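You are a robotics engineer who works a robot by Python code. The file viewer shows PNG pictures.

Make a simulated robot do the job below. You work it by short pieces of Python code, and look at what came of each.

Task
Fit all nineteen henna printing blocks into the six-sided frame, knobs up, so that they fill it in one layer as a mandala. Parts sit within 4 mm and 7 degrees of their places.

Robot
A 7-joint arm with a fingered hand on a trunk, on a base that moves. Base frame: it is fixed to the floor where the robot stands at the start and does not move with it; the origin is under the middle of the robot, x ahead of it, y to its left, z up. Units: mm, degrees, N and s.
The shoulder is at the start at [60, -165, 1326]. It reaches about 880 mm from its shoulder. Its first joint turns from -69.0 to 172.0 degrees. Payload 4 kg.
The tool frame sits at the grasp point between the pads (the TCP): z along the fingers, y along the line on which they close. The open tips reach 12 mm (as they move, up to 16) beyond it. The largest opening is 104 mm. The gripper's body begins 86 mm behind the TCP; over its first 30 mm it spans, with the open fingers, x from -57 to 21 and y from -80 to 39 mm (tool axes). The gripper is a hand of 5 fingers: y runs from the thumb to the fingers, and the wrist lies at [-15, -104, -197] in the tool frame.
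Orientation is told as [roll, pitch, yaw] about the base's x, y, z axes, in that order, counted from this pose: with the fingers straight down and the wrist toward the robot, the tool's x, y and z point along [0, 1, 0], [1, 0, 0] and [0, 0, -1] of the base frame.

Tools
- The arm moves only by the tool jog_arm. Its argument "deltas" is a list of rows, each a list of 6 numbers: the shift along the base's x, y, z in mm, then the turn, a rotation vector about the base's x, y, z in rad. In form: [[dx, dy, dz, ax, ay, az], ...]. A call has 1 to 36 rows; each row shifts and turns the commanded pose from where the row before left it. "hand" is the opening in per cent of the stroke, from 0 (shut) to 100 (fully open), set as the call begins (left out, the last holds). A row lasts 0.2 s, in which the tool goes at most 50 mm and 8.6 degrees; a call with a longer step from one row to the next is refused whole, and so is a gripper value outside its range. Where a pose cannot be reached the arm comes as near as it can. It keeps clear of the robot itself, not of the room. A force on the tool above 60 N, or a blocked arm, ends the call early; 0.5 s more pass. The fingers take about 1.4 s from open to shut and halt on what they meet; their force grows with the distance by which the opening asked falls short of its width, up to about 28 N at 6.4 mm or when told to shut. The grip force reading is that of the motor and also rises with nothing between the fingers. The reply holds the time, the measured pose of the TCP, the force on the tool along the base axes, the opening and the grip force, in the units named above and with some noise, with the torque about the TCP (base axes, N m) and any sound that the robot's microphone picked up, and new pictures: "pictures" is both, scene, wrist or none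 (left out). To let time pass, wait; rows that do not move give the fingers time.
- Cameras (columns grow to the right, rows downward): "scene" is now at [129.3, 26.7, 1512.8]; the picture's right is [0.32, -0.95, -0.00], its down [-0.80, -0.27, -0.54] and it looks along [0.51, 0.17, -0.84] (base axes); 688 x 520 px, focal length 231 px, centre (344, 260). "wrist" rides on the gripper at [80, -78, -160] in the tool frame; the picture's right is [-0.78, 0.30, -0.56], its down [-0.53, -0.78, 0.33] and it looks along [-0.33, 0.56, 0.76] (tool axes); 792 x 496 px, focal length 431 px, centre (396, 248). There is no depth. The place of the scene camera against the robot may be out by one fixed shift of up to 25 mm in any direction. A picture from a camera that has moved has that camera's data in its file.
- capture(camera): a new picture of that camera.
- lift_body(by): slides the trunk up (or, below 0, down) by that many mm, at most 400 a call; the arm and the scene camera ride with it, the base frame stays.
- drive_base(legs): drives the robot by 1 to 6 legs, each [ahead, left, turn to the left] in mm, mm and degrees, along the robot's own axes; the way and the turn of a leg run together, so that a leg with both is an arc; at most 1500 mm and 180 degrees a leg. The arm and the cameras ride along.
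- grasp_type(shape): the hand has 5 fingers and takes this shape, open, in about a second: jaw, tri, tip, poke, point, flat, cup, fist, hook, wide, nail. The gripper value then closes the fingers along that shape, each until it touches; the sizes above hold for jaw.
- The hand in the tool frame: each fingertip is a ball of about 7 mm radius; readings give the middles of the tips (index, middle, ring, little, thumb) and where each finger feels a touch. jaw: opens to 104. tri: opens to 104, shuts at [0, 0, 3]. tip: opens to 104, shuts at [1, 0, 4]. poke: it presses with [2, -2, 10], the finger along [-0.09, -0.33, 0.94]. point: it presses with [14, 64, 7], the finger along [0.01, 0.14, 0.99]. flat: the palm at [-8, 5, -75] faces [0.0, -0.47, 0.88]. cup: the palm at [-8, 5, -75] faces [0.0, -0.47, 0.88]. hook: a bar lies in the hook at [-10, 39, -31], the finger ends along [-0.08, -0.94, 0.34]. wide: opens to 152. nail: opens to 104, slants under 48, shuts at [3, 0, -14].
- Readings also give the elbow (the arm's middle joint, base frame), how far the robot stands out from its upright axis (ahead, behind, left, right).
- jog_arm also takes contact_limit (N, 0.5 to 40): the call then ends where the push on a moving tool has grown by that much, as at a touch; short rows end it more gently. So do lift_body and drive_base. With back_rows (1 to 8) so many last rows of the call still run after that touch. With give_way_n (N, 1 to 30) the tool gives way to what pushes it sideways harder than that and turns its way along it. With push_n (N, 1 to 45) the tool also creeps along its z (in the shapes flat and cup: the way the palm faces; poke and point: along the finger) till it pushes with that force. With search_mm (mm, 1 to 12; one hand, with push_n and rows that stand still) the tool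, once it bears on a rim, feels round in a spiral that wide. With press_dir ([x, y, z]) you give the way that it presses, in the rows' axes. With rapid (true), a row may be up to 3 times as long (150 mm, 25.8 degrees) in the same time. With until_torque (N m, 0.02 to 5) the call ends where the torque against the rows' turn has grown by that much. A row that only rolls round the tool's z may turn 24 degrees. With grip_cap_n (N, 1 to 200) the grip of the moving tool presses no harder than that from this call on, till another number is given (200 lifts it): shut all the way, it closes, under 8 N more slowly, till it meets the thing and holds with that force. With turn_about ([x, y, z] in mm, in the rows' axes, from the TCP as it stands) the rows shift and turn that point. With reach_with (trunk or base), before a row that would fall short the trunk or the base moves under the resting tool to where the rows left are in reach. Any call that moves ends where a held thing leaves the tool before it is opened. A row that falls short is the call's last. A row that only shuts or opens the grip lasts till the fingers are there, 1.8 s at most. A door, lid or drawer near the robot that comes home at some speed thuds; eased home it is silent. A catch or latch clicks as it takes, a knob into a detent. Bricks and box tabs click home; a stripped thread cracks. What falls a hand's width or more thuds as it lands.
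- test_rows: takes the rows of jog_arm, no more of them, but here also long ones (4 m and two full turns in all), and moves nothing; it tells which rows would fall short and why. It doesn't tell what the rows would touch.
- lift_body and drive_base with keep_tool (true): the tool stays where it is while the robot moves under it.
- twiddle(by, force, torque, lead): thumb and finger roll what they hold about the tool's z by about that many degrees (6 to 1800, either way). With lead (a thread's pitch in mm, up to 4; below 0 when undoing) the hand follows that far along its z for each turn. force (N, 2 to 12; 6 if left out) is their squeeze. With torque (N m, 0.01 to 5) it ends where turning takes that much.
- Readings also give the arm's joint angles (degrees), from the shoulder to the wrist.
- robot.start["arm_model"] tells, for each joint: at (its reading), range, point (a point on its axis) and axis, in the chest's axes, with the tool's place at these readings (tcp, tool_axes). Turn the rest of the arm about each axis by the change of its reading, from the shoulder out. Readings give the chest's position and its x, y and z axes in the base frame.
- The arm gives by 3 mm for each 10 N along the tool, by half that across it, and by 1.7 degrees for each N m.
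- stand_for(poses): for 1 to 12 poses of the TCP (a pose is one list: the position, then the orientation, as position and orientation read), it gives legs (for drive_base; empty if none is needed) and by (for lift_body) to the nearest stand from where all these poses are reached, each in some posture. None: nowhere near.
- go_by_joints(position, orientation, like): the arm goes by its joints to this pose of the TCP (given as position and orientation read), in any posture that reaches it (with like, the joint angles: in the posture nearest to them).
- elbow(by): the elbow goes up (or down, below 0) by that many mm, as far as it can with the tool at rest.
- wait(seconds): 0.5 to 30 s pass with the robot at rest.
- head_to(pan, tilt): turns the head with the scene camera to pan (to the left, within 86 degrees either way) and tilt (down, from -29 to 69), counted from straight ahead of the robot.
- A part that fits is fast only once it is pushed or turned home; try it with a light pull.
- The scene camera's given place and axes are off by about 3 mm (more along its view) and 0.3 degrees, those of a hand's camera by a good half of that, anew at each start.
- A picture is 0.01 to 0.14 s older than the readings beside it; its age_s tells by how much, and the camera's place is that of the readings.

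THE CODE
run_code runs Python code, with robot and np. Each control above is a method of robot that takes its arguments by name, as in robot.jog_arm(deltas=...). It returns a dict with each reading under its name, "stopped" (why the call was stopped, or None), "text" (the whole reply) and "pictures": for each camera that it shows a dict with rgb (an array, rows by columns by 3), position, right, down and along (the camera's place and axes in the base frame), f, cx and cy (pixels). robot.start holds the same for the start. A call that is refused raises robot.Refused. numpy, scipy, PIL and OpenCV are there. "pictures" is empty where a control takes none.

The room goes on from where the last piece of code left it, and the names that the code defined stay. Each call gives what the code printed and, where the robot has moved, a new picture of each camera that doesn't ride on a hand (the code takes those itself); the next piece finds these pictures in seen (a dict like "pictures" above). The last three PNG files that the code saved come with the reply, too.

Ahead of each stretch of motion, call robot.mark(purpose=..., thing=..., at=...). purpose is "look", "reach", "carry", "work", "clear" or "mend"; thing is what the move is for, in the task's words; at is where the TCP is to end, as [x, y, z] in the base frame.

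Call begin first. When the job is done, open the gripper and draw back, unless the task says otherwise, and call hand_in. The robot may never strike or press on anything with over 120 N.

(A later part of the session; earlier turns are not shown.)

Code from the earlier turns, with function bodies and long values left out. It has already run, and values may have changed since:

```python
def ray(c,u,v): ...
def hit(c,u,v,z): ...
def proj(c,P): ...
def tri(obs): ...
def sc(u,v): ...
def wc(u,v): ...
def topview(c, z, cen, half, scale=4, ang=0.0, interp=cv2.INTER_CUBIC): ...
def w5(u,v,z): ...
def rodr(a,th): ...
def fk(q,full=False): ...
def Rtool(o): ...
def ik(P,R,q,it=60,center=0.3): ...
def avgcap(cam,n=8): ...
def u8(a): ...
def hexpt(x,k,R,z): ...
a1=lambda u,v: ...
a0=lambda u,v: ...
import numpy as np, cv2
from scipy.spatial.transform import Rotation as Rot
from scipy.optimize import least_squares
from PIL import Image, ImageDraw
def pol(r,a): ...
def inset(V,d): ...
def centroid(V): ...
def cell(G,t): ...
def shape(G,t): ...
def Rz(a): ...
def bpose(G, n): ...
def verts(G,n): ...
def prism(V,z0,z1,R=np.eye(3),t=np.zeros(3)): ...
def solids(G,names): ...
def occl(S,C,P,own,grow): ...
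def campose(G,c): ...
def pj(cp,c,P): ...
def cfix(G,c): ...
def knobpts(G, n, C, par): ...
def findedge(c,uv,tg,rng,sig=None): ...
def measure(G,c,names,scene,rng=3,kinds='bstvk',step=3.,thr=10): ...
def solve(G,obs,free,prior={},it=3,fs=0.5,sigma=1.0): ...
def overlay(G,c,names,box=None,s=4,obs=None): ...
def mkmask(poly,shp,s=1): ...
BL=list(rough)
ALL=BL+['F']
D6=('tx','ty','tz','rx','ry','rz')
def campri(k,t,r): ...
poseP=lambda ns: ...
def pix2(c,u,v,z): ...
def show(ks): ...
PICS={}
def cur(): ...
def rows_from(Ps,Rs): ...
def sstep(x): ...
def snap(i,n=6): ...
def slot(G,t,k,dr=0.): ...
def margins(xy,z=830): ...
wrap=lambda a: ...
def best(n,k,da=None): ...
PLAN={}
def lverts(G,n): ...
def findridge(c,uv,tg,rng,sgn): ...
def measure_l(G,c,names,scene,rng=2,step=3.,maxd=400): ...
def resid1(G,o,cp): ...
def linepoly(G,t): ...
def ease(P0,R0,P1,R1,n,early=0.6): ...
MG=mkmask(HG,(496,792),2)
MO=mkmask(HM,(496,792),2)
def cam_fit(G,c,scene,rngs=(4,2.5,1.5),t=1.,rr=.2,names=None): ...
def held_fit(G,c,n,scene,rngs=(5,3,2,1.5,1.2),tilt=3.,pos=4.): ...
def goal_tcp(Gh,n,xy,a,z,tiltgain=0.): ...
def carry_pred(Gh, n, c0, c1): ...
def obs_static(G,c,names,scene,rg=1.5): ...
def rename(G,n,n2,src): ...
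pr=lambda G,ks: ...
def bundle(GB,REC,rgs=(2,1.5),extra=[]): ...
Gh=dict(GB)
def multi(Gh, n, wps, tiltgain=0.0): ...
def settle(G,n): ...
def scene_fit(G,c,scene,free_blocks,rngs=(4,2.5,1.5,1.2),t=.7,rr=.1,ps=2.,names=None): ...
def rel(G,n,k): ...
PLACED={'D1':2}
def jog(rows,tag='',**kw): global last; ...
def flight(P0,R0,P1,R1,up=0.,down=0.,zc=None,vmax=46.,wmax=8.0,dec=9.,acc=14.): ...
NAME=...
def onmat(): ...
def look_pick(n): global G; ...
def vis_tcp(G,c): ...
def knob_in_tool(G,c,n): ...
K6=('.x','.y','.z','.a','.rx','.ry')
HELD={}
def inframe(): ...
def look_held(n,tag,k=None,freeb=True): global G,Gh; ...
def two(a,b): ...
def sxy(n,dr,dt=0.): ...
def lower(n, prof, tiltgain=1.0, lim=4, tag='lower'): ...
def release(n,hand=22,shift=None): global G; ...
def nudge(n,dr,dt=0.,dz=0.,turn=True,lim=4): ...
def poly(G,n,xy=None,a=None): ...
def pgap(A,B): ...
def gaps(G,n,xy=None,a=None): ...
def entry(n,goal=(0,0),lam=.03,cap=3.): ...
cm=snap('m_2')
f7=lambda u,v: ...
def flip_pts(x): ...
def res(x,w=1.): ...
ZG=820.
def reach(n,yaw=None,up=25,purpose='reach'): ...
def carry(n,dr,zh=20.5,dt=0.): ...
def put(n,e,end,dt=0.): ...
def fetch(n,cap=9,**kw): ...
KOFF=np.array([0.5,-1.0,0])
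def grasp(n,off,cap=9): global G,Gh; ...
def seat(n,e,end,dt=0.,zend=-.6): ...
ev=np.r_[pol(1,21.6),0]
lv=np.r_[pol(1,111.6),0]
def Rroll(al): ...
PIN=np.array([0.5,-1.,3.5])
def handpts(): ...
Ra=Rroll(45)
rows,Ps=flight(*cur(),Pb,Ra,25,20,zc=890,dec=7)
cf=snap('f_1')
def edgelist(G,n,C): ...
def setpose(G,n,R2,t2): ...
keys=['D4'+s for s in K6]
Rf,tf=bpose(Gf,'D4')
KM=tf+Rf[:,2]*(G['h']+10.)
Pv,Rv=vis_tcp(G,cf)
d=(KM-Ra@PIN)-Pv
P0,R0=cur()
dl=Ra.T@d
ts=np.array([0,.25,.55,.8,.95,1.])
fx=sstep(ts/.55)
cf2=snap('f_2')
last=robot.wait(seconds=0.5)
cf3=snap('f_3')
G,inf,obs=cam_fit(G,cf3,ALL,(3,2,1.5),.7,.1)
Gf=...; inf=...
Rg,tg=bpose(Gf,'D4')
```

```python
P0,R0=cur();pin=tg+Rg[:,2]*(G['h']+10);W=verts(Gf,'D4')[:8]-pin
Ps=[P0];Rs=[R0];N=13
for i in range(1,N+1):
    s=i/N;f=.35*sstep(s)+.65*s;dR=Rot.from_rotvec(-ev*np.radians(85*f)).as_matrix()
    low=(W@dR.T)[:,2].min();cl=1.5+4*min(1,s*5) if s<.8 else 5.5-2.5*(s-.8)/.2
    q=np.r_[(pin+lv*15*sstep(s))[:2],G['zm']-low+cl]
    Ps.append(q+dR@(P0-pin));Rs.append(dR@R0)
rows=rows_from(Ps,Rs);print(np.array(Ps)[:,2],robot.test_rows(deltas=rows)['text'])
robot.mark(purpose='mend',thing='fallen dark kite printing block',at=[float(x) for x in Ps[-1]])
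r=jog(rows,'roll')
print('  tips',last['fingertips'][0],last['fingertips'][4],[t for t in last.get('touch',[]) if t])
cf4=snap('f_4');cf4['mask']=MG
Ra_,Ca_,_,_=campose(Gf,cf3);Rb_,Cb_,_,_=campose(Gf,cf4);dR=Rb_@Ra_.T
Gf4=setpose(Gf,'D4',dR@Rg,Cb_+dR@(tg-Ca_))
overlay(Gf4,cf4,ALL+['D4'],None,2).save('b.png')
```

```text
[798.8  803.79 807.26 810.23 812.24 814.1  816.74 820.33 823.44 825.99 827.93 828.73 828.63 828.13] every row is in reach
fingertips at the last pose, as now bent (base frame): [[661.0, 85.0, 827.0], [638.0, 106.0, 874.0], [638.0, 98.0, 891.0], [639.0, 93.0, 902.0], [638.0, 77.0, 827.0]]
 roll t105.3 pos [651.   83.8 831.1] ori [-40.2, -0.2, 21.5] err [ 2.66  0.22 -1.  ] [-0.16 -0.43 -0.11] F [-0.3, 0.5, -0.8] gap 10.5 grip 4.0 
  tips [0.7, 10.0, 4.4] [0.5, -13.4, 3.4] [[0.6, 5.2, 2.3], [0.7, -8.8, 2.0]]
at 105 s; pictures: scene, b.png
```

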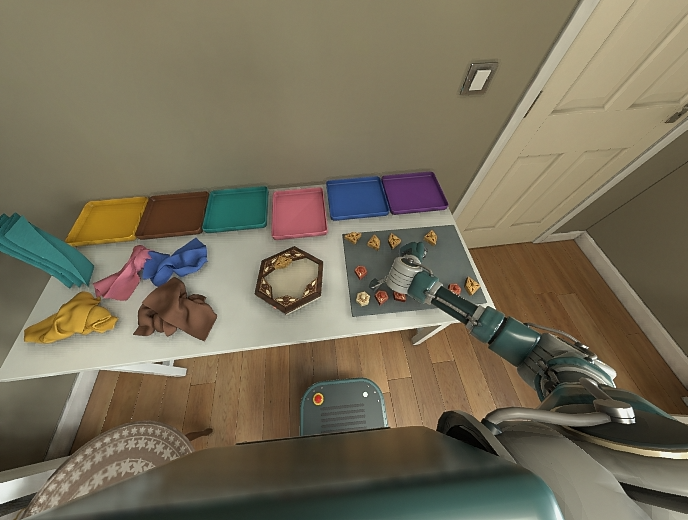

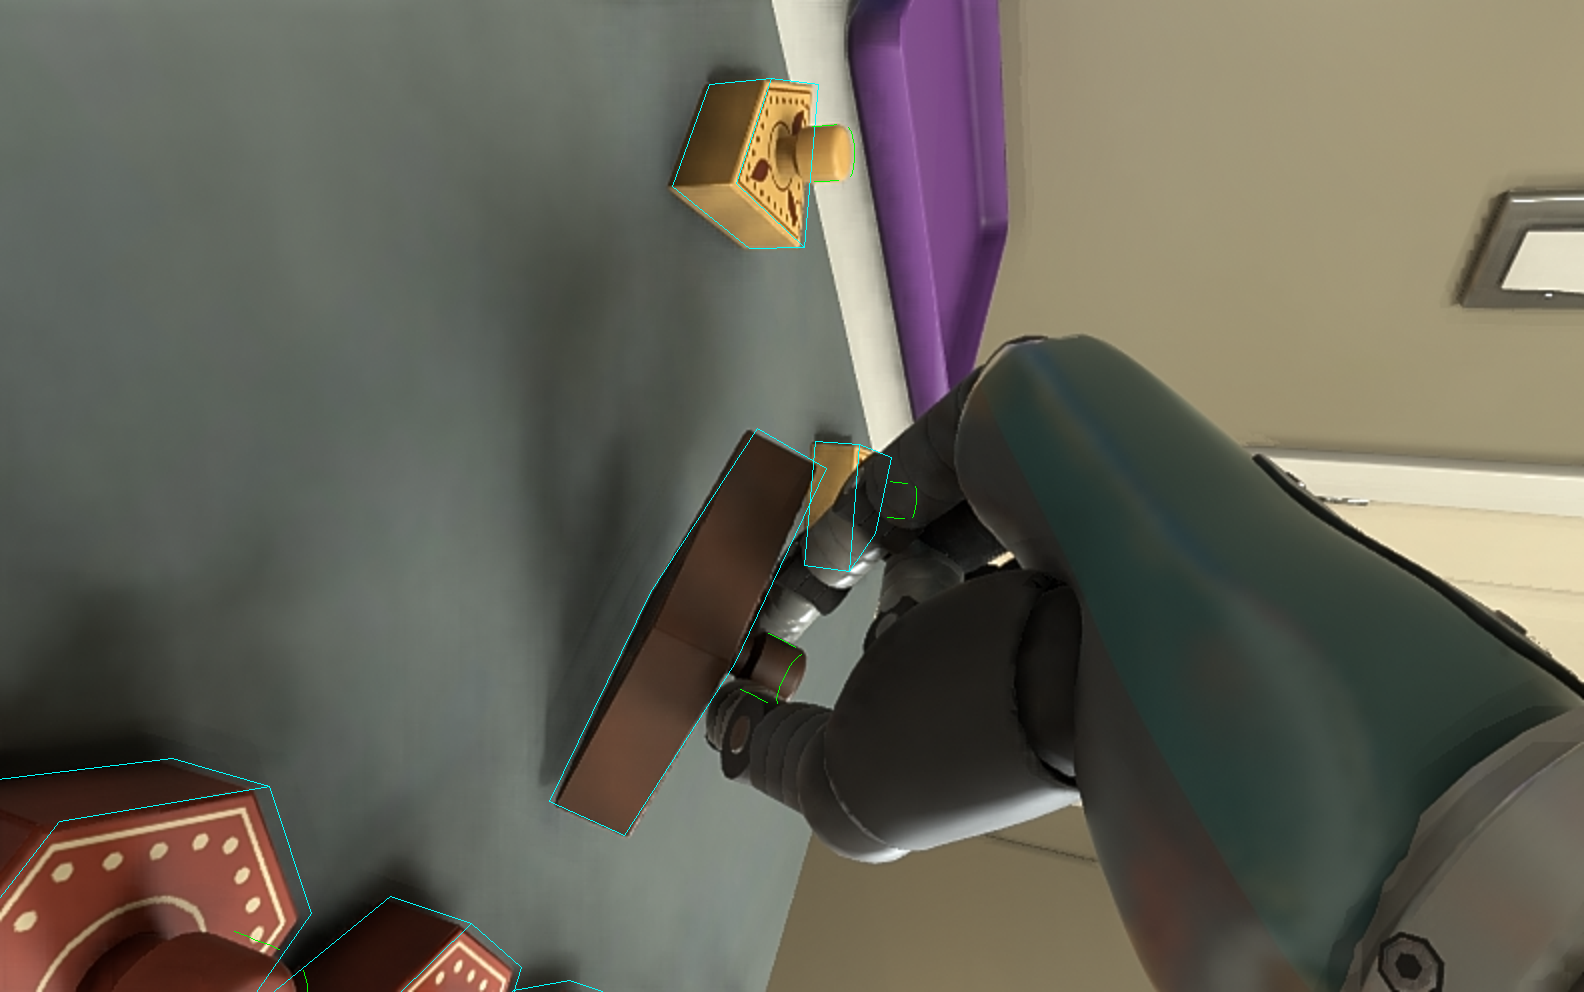

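```python
Gq,inf,obs=cam_fit(Gf4,cf4,ALL,(4,3,2,1.5),.7,.1,names=['Y3','Y4']);pr(Gq,['f_4.'+s for s in D6])
Ra_,Ca_,_,_=campose(Gf,cf3);Rb_,Cb_,_,_=campose(Gq,cf4);dR=Rb_@Ra_.T
Gf4=setpose(Gq,'D4',dR@Rg,Cb_+dR@(tg-Ca_))
for rg in (4,3,2,1.5):
    obs=measure(Gf4,cf4,['D4'],['D4'],rg,'bv',2.)
    Gf4,inf=solve(Gf4,obs,keys,{k:(Gf4[k],.7) for k in keys},fs=.5)
R4,t4=bpose(Gf4,'D4');W=verts(Gf4,'D4');print(W[4:8],np.degrees(np.arccos(R4[2,2])))
cl=W[4:8,2].min()-G['zm'];print(cl)
r=jog([[0,0,-(cl+.5)*f,0,0,0] for f in (.45,.35,.2)],'down',contact_limit=2)
r=jog([[0]*6],'open',hand=26)
cf5=snap('f_5');cf5['mask']=MO|MG
Image.fromarray(u8(cf5['rgb'])).resize((1584,992),Image.BICUBIC).save('a.png')
```

```text
{'f_4.tx': 0.71, 'f_4.ty': -0.06, 'f_4.tz': 0.66, 'f_4.rx': -0.02, 'f_4.ry': -0.08, 'f_4.rz': 0.01}
[[659.85  88.96 796.72]
 [668.49 131.44 824.99]
 [630.44 105.52 816.75]
 [612.43  68.31 794.87]] 37.66925756510167
4.875399038216415
 down t106.2 pos [651.4  84.8 825.4] ori [-40.1, -0.1, 21.5] err [ 3.06  1.22 -1.32] [-0.1  -0.3  -0.11] F [0.3, -0.4, -0.5] gap 10.5 grip 4.2 
 open t107.9 pos [651.5  84.7 825.6] ori [-40.1, -0.1, 21.5] err [ 3.16  1.12 -1.12] [-0.1  -0.3  -0.11] F [0.09, -0.09, -0.19] gap 26.7 grip 0.0
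at 108 s; pictures: scene, a.png
```

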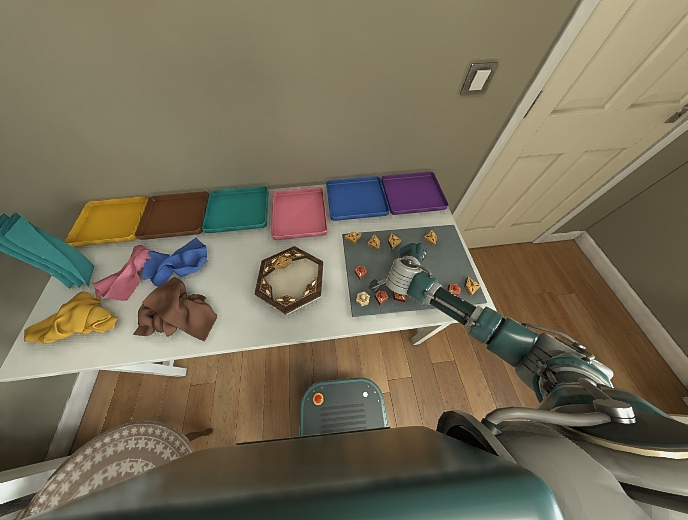

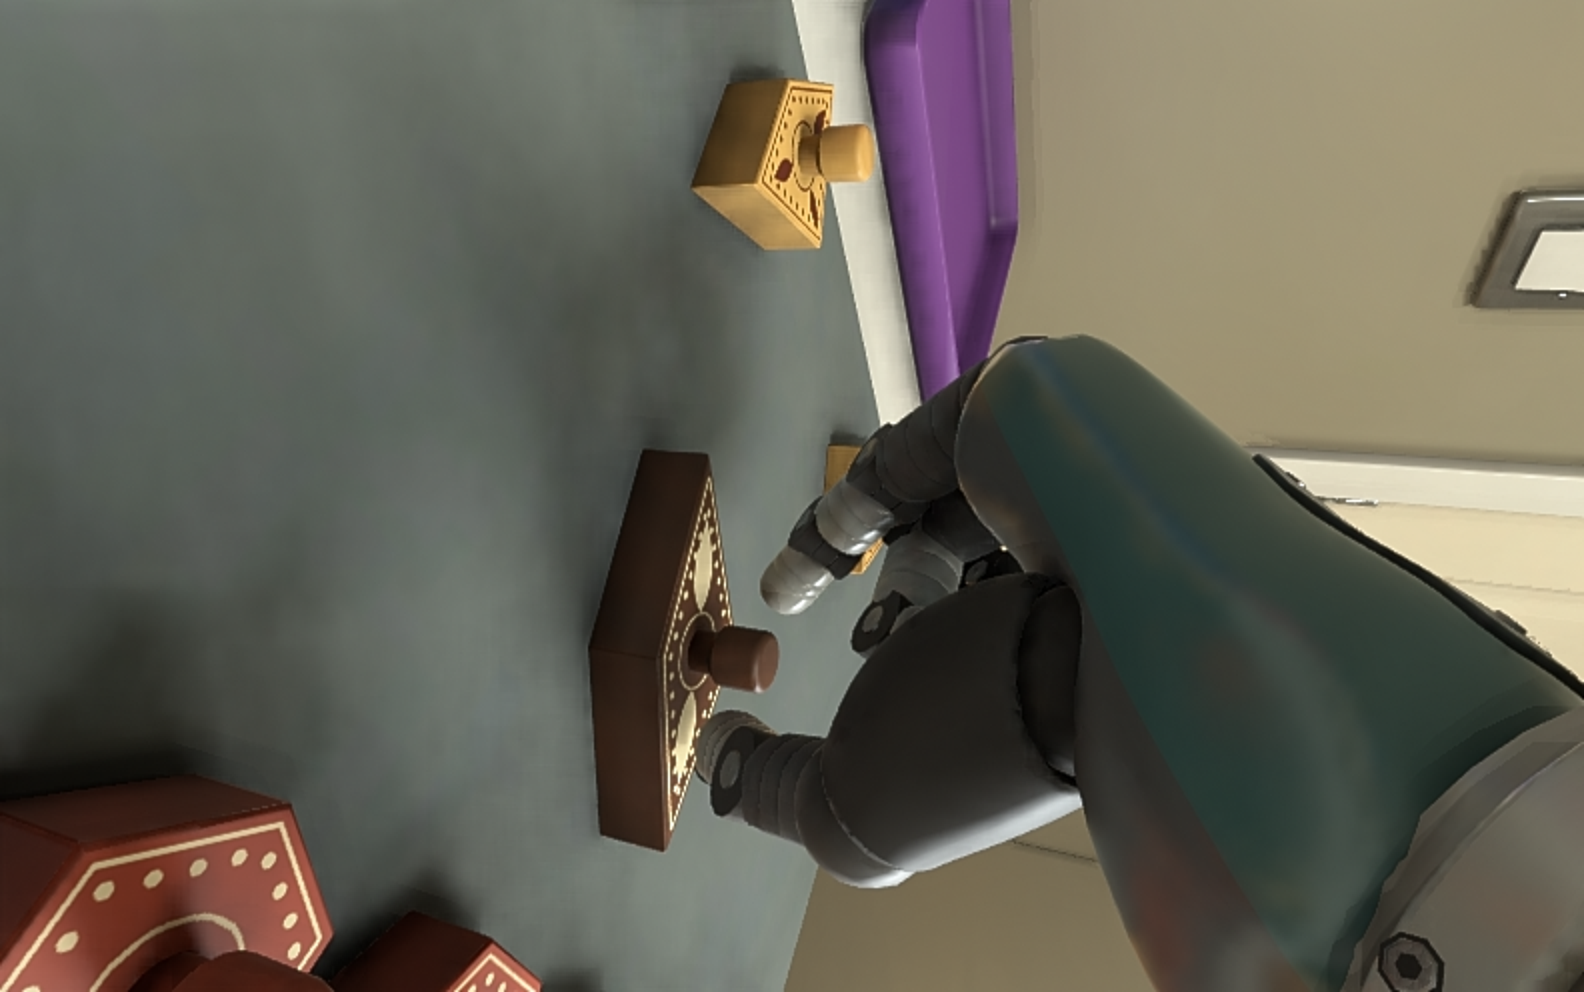

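```python
ALL.append('D4');BL.append('D4')
G=G|{k:Gq[k] for k in Gq if k.startswith('f_4.')}
for s in D6: G['f_5.'+s]=G['f_4.'+s]
cp5=campose(G,cf5);V,_=shape(G,'D')
# corners picked in the picture: far tip, inner obtuse corner, near tip (bottom, top)
def res(x):
    W=np.c_[V[[1,2,3]],np.zeros(3)]@Rz(x[2]).T+[x[0],x[1],G['zm']]
    return np.r_[(pj(cp5,cf5,W)-np.array([(642,450),(588,650),(600,836)])/2).ravel(),(pj(cp5,cf5,W+[0,0,G['h']])-np.array([(708,455),(657,660),(665,852)])/2).ravel()]
s=least_squares(res,[640,100,-38]);print(s.x,s.fun)
G.update({'on_D4':'zm','D4.x':s.x[0],'D4.y':s.x[1],'D4.a':s.x[2]})
G,inf,obs=scene_fit(G,cf5,ALL,['D4'],(3,2,1.5),names=['D4','Y3','Y4']);pr(G,poseP(['D4']));print(inf['med'])
Pv,Rv=vis_tcp(G,cf5);P0,R0=cur();print(knob_in_tool(G,cf5,'D4'),P0-Pv)
yaw=21.6;R1=Rtool([0,0,yaw]);P1=np.array([G['D4.x'],G['D4.y'],ZG+.7])-R1@KOFF
robot.mark(purpose='reach',thing=NAME['D'],at=[float(x) for x in P1])
rv=Rot.from_matrix(R1@R0.T).as_rotvec();N=7;Ps=[];Rs=[]
for i in range(N+1):
    s_=i/N;f=.5*sstep(s_)+.5*s_;d=P1-P0;de=ev*(d@ev)
    Ps.append(P0+de*sstep(s_*3)+(d-de)*[f,f,sstep(s_)**1.5]+[0,0,5*np.sin(np.pi*s_)]);Rs.append(Rot.from_rotvec(rv*f).as_matrix()@R0)
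print(np.array(Ps),(P1-P0)@ev)
r=jog(rows_from(Ps,Rs),'upright')
PLAN['D4']=(5,yaw)
c,off,obs=look_pick('D4')
overlay(G,c,ALL,None,2,obs).save('a.png')
```

```text
[650.44  84.3  -32.96] [-0.37 -0.68 -0.37 -0.93  0.17  0.39  0.42 -0.55  0.48  0.41  1.12  1.48]
{'D4.x': 649.88, 'D4.y': 84.22, 'D4.a': -33.26}
0.11576766633876177
[ 5.37 -1.5   5.1 ] [-0.05  0.68  0.71]
[[651.5   84.7  825.6 ]
 [651.26  84.57 827.71]
 [650.93  84.38 829.08]
 [650.91  84.32 829.26]
 [650.94  84.26 828.16]
 [650.96  84.2  825.99]
 [650.98  84.16 823.27]
 [650.99  84.13 820.7 ]] -0.6860479001496432
 upright t109.8 pos [649.1  83.9 819.6] ori [-0.1, 0.1, 21.7] err [ 1.27  0.89 -2.22] [-0.28 -0.12 -0.14] F [-0.2, -0.8, -0.1] gap 26.8 grip 0.0 
 knob in tool [1.12 0.2  2.94] fit 0.074 416 cam [-0.58 -0.23 -0.71 -0.02  0.07  0.01]
at 110 s; pictures: scene, a.png
```

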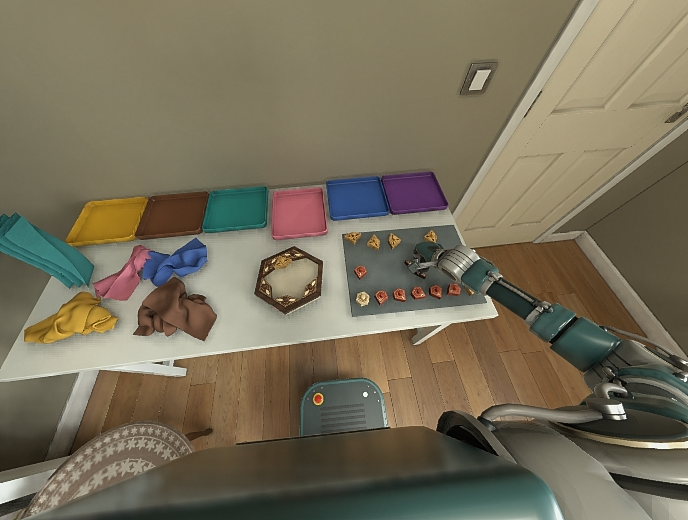

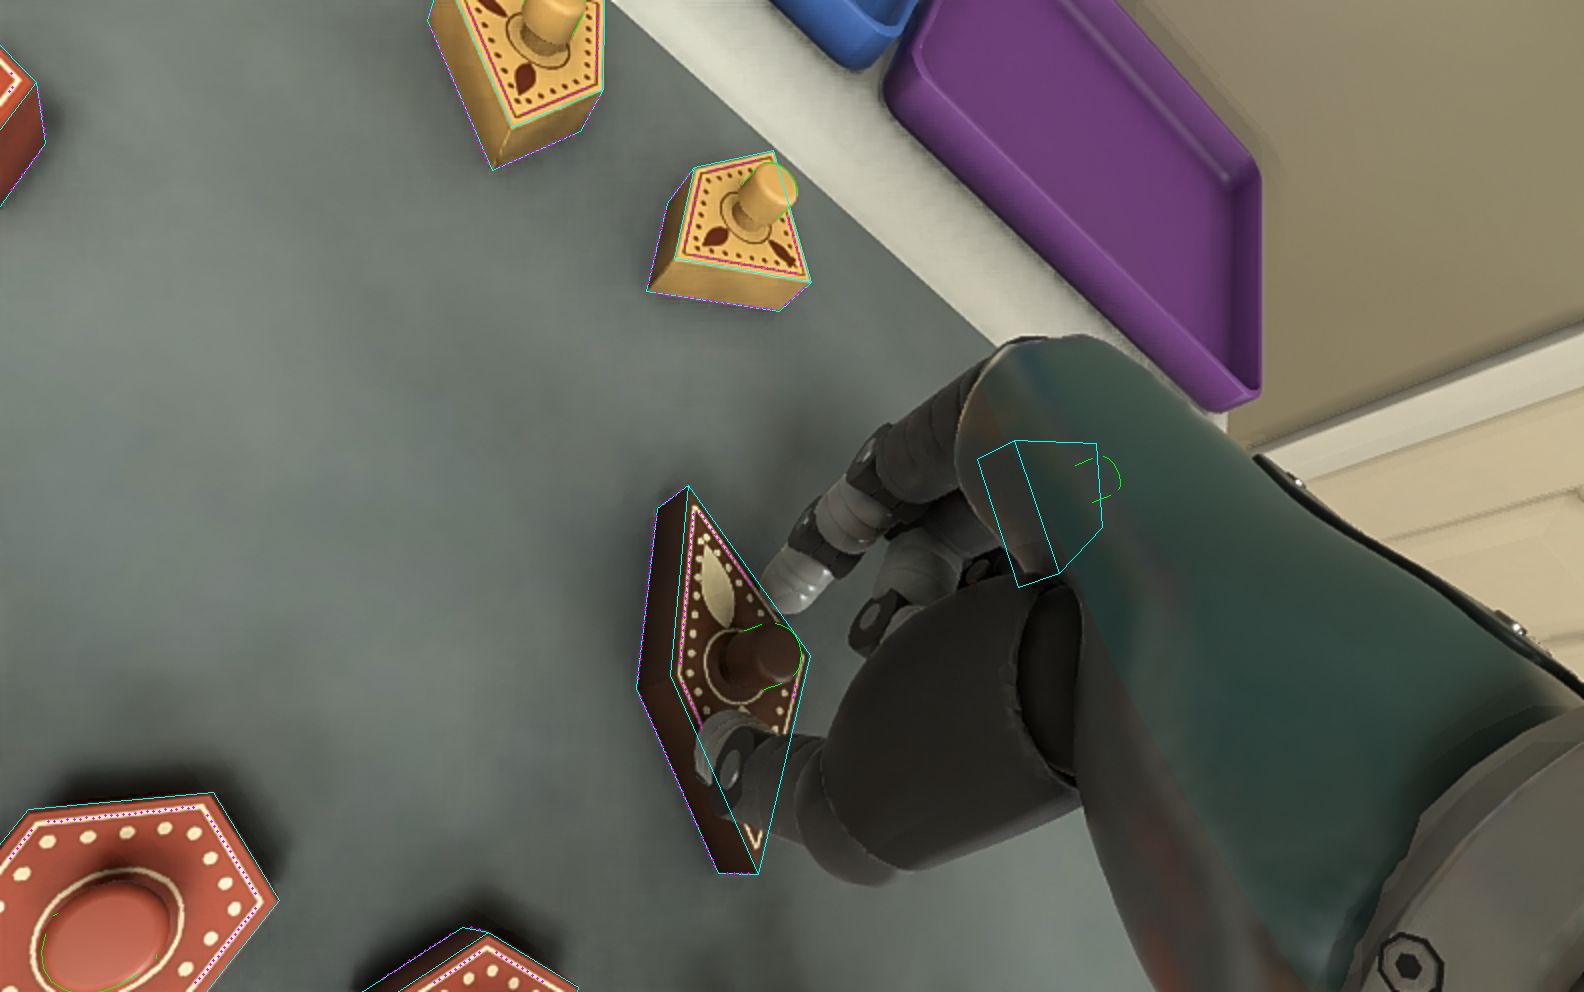

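```python
grasp('D4',off,5)
assert last['finger_gap']>5 and last['gripper_force']>2
e=entry('D4',lam=.08)
c2,o2=carry('D4',e[0],dt=e[1]);print(gaps(Gh,'D4'))
overlay(Gh,c2,inframe()+['D4'],None,2,o2).save('a.png')
```

```text
close t111.3 pos [649.1  83.8 819.5] ori [0.0, 0.1, 21.6] err [ 1.27  0.79 -2.32] [-0.18 -0.09 -0.24] F [0.01, 0.15, 0.09] gap 8.4 grip 5.1 
  tips [1.4, 9.9, 4.0] [-0.1, -14.5, 3.1] [[1.5, 5.2, 3.7], [1.1, -9.8, 3.5]]
  shift in tool [ 0.76 -1.82 -0.23] turn 1.43 tilt 0.12 -0.27 fit 0.09 0.99 216 knob [ 2.02 -1.64  2.67]
  entry [-2.75  0.  ] {'F': 2.45, 'D3': 2.52, 'D6': 2.67}
 carry D4 t115.3 pos [574.3 430.5 843.5] ori [-0.1, -0.1, 7.1] err [ 2.63  0.34 -1.72] [-0.28 -0.25  0.13] F [-0.7, -0.4, 0.0] gap 6.6 grip 5.2 
  tips [0.8, 8.9, 4.7] [-0.1, -14.5, 3.1] [[1.7, 5.0, 5.1], [1.3, -8.6, 3.4]]
  in slot [-3.74  0.23  0.61] z 20.13 tilt -0.28 1.19 slip [-1.02 -0.26 -0.49  0.23 -0.55  1.72] fit 0.08 607 0.11 0.99 216 vis-cmd [ 2.24  0.7  -1.28] [-0.2  -0.23  0.06]
  knob [ 2.05 -1.83  3.17]
{'F': 2.99, 'D3': 2.53, 'D6': 3.06}
at 115 s; pictures: scene, g.png, a.png
```

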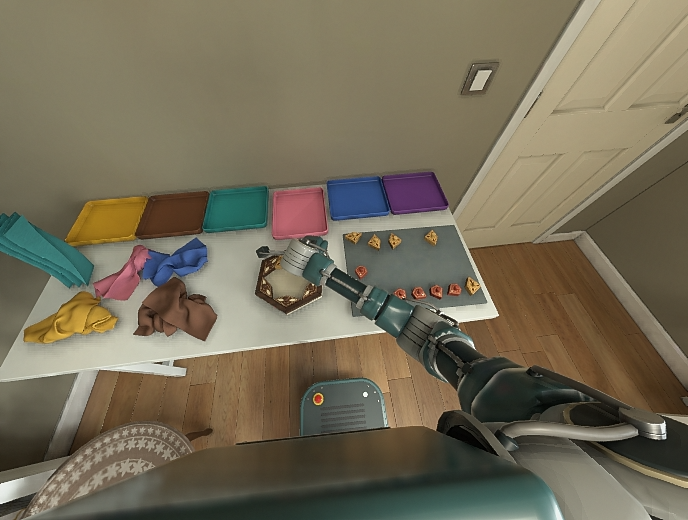

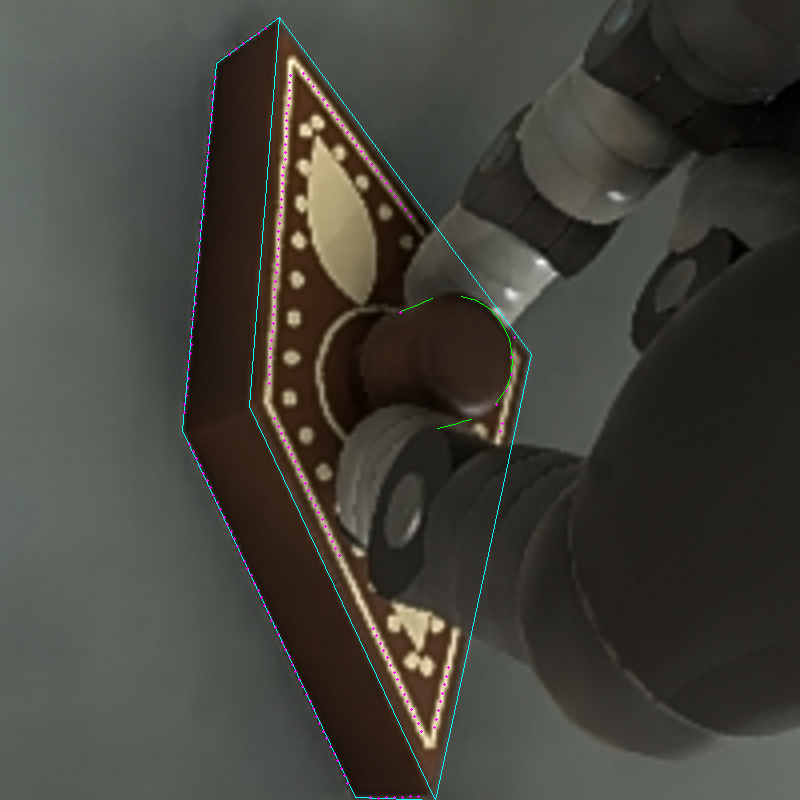

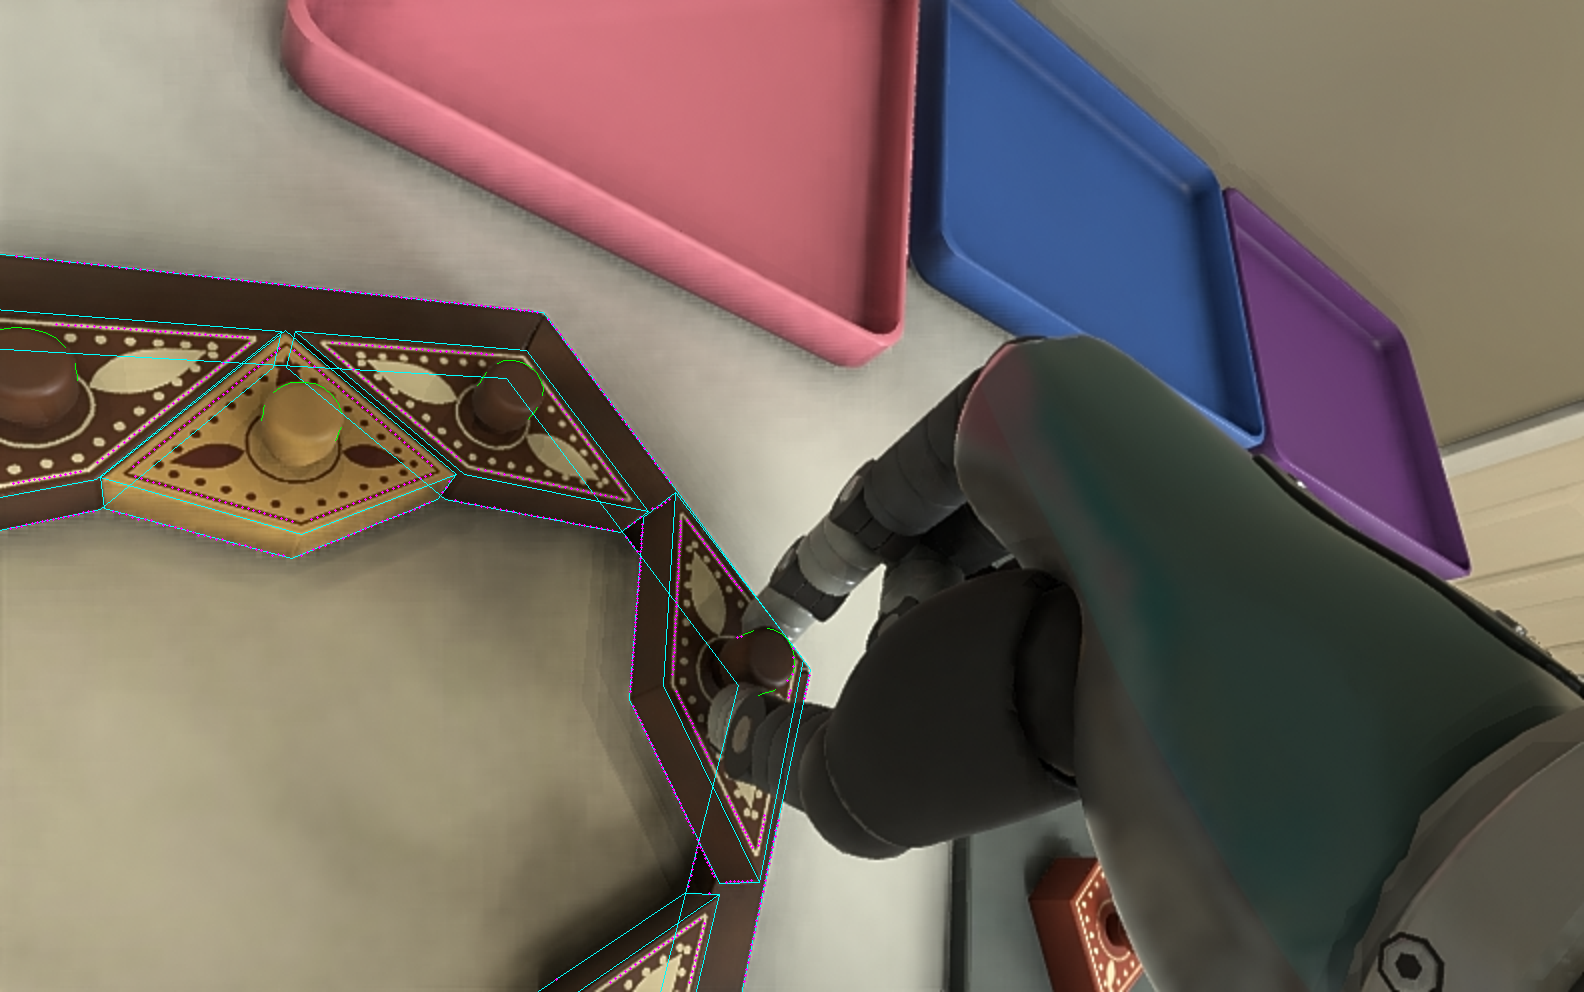

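```python
x,z=put('D4',e,0.7)
if z<1 and x[0]>-1 and abs(x[1])<1: c4,o4=release('D4');overlay(G,c4,inframe(),None,2,o4).save('a.png')
```

```text
lower D4 t117.2 pos [577.9 427.5 823.2] ori [0.1, -1.0, 6.3] err [ 4.02  0.91 -1.34] [-0.25  0.08 -0.07] F [-1.5, 0.5, 0.6] gap 6.6 grip 5.0 
  in slot [-0.75  0.6   0.2 ] z 0.05 tilt 0.47 0.67 slip [-0.58  0.29  0.28  0.28  0.44  0.37] fit 0.08 646 0.1 1.0 218 vis-cmd [ 2.42  1.86 -0.93] [-0.17  0.07 -0.02]
  gaps {'F': 0.38, 'D3': 1.77, 'D6': 3.4}
 open t118.7 pos [577.2 427.3 823.7] ori [0.1, -1.1, 6.3] err [ 3.32  0.71 -0.84] [-0.24 -0.02 -0.07] F [-0.26, -0.06, 0.33] gap 23.8 grip 0.1 
  placed {'D5': [-0.7, 0.14, 0.22], 'D3': [-0.37, -0.04, -0.03], 'D6': [0.06, -0.25, 0.23], 'Y5': [-0.01, 0.6, 0.06], 'D4': [-0.66, 0.57, 0.11]} fit 0.08 748
at 119 s; pictures: scene, a.png
```

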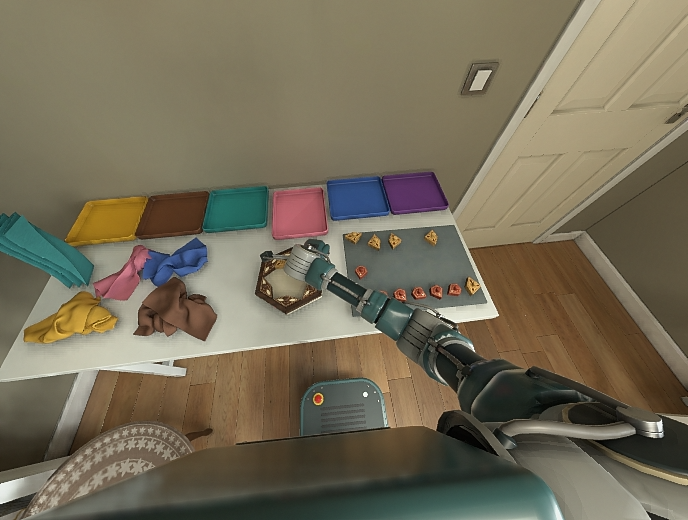

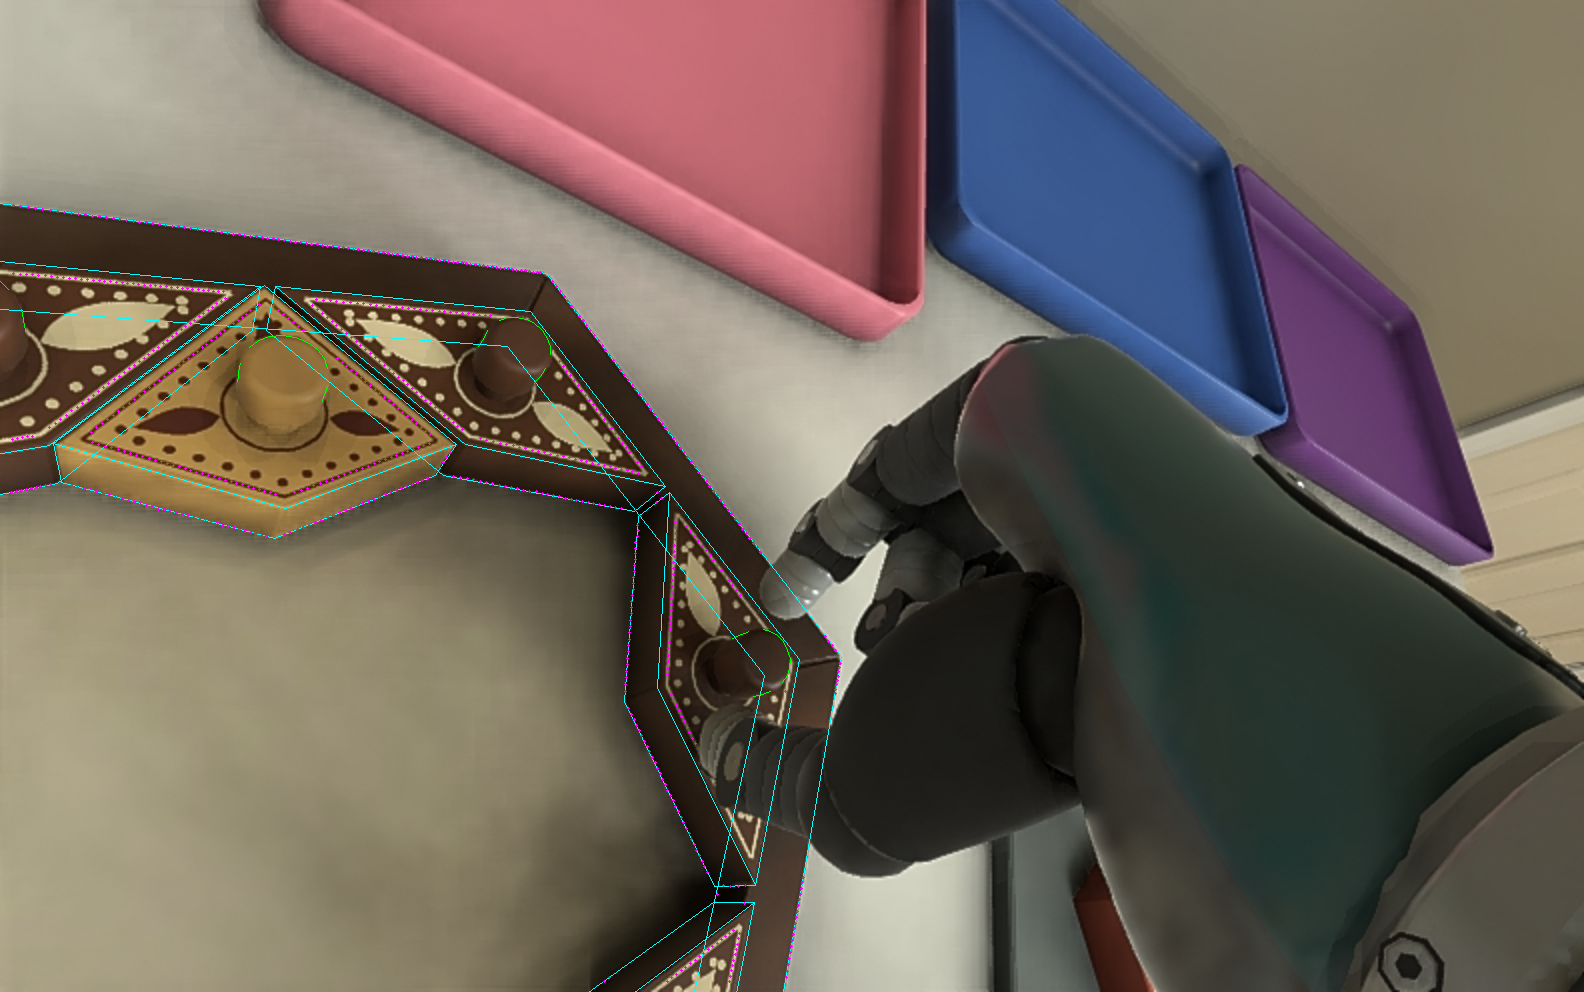

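```python
def cycle(n,end,cap=5.5,**kw):
    e=fetch(n,cap=cap,**kw)
    x=rel(Gh,n,PLAN[n][0]);kn=knob_in_tool(Gh,HELD['c'],n)
    if abs(x[0]-e[0])>4 or abs(x[1]-e[1])>4 or abs(x[2])>6 or Gh[n+'.z']-G['zf']<17.8: print('CHECK hover');return e
    x,z=put(n,e,end)
    if z<1.1 and x[0]>-.7 and abs(x[1])<1.2 and abs(x[2])<2:
        c4,o4=release(n);overlay(G,c4,inframe(),None,1.5).save('a.png')
    else: print('CHECK seat')
    return e
e=cycle('Y1',1.1,lam=.08)
```

```text
reach Y1 t121.3 pos [728.1 321.2 819.3] ori [0.0, 0.1, 29.6] err [ 2.43 -0.57 -1.54] [-0.26 -0.03 -0.46] F [0.2, 0.2, 2.6] gap 23.4 grip 0.1 
 knob in tool [-0.15  0.39  2.07] fit 0.066 132 cam [-0.44  0.64 -0.26 -0.   -0.01  0.01]
 close t122.4 pos [728.3 321.1 819.2] ori [0.1, 0.0, 29.6] err [ 2.63 -0.67 -1.64] [-0.12 -0.06 -0.46] F [-0.52, -0.49, 3.47] gap 11.0 grip 5.2 
  tips [0.6, 11.6, 3.9] [0.6, -12.8, 3.0] [[1.0, 8.1, 4.7], [0.2, -9.8, 6.0]]
  shift in tool [ 0.03  0.16 -0.08] turn 0.04 tilt -0.16 0.16 fit 0.065 0.98 140 knob [0.15 0.5  1.88]
  entry [-3.  0.] {'F': 3.36, 'D6': 3.28, 'D2': 3.15}
 carry Y1 t126.0 pos [467.7 449.2 842.5] ori [0.1, 0.0, 49.7] err [-0.3   0.02 -1.88] [-0.1  -0.1  -0.17] F [-0.2, -0.4, 0.4] gap 8.0 grip 5.4 
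  tips [0.6, 11.6, 3.9] [-0.1, -12.6, 3.2] [[-0.2, 7.0, 4.5], [0.2, -5.8, 4.1]]
  in slot [-1.91 -1.3  -0.01] z 20.23 tilt -0.7 0.42 slip [ 0.03  0.01 -0.21 -0.38 -0.48  0.27] fit 0.05 676 0.05 0.99 134 vis-cmd [ 0.74 -0.19 -1.4 ] [-0.21 -0.01 -0.08]
  knob [0.18 0.79 2.1 ]
  gaps {'F': 2.27, 'D6': 3.3, 'D2': 1.45}
 lower Y1 t128.0 pos [469.3 445.6 822.6] ori [0.2, -0.7, 49.7] err [ 2.82 -0.21 -0.94] [-0.2  -0.06 -0.18] F [-1.6, 0.4, 1.2] gap 8.0 grip 6.0 
  in slot [-0.89  1.23 -0.19] z -0.24 tilt -0.28 0.16 slip [ 0.04 -0.02 -0.07 -0.2  -0.24  0.05] fit 0.06 688 0.04 0.99 78 vis-cmd [ 3.04  0.31 -0.97] [-0.24  0.11 -0.07]
  gaps {'F': 1.25, 'D6': 0.69, 'D2': 2.54}
CHECK seat
at 128 s; pictures: scene, g.png, a.png
```

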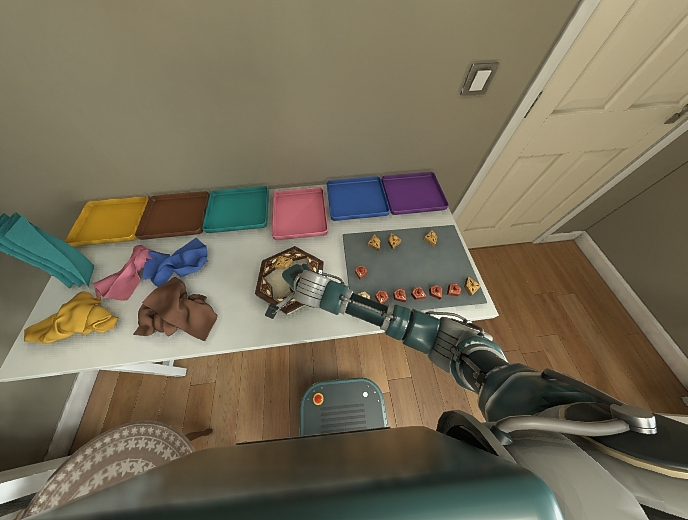

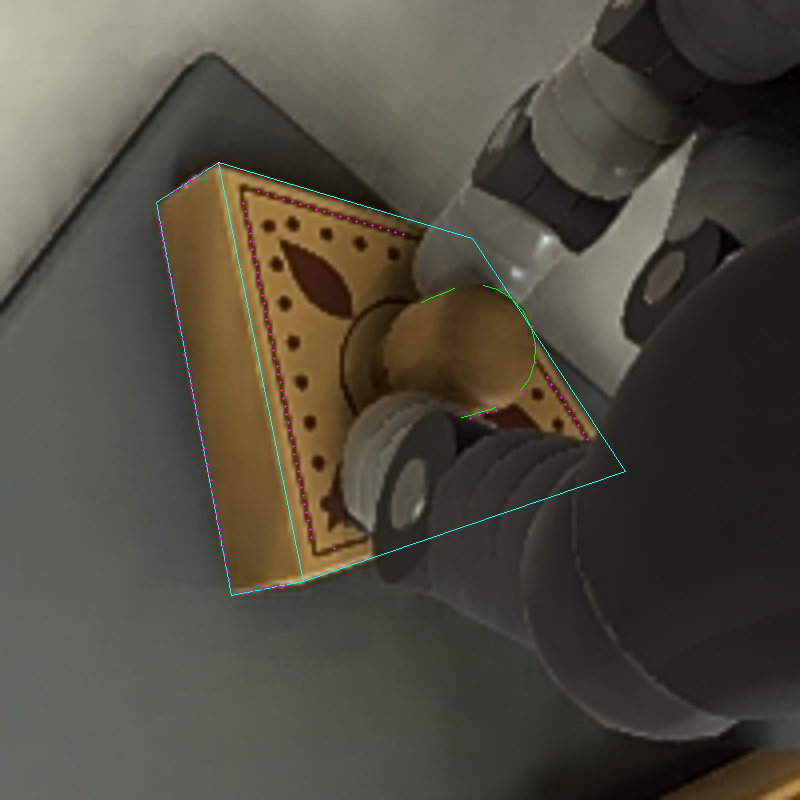

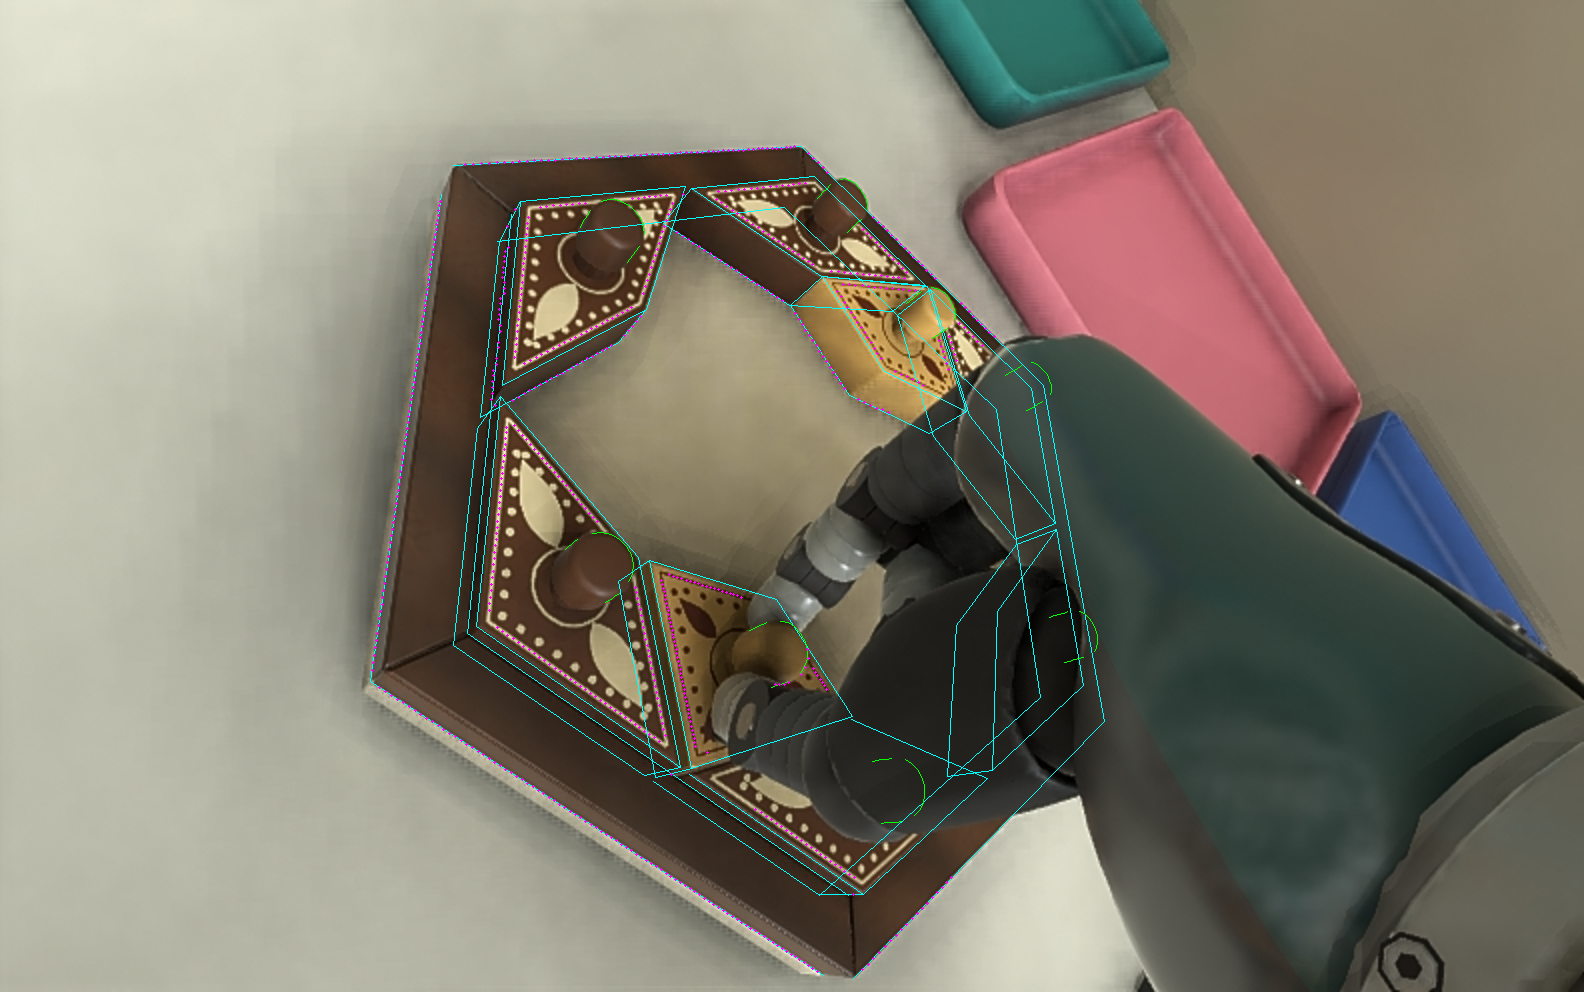

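```python
ZG=820.6
nudge('Y1',0.8,-0.4,dz=.2,turn=False)
c3,o3=look_held('Y1','q');print(gaps(Gh,'Y1'))
x=rel(Gh,'Y1',3)
if x[0]>-.5 and abs(x[1])<1: c4,o4=release('Y1');overlay(G,c4,inframe(),None,1.5).save('a.png')
```

```text
nudge Y1 t128.7 pos [468.2 444.8 822.7] ori [0.2, -0.7, 49.7] err [ 4.07 -1.04 -1.04] [-0.2  -0.06 -0.18] F [0.8, 1.2, 0.1] gap 7.9 grip 5.4 
  in slot [ 0.65 -1.16  0.19] z 0.91 tilt -0.46 -0.05 slip [ 0.37  0.12  0.1   0.48  0.1  -0.28] fit 0.11 563 0.03 1.0 80 vis-cmd [ 2.29  0.99 -0.12] [-0.52  0.18 -0.17]
{'F': -0.29, 'D6': 1.27, 'D2': 0.21}
at 129 s; pictures: scene
```

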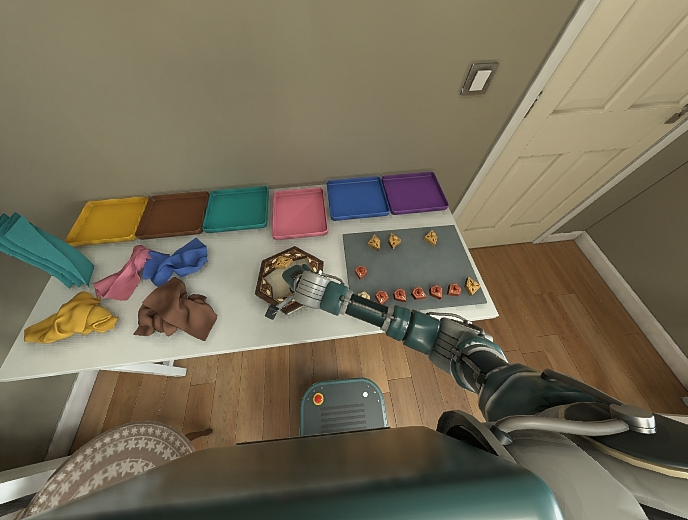

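```python
print({k:round(G[k],2) for k in G if k.startswith('q_Y1') or k.startswith('p_Y1')});print(PICS['q_Y1']['position']-PICS['p_Y1']['position'],PICS['q_Y1']['age_s'])
print({m:rel(G,m,PLACED[m]).round(2).tolist() for m in PLACED})
overlay(Gh,c3,inframe()+['Y1'],(170,60,570,496),3,o3).save('a.png')
cx=snap('x_1');print(cx['position']-c3['position'],np.abs(cx['rgb']-c3['rgb']).mean())
```

```text
{'p_Y1.tx': 0.32, 'p_Y1.ty': 0.58, 'p_Y1.tz': -0.45, 'p_Y1.rx': 0.01, 'p_Y1.ry': -0.06, 'p_Y1.rz': 0.01, 'q_Y1.tx': 0.12, 'q_Y1.ty': 1.47, 'q_Y1.tz': 1.28, 'q_Y1.rx': -0.33, 'q_Y1.ry': 0.04, 'q_Y1.rz': -0.04}
[-2.7  0.8 -0.5] 0.028
{'D1': [1.7, -0.55, -0.05], 'D5': [0.36, 1.54, 0.16], 'D3': [-0.8, 0.57, 0.1], 'D6': [-0.23, -0.2, -0.05], 'D2': [0.15, -0.63, 0.16], 'Y5': [0.23, 2.26, -0.0], 'D4': [-0.66, 0.57, 0.11]}
[0. 0. 0.] 2.6898525
at 129 s; pictures: a.png
```

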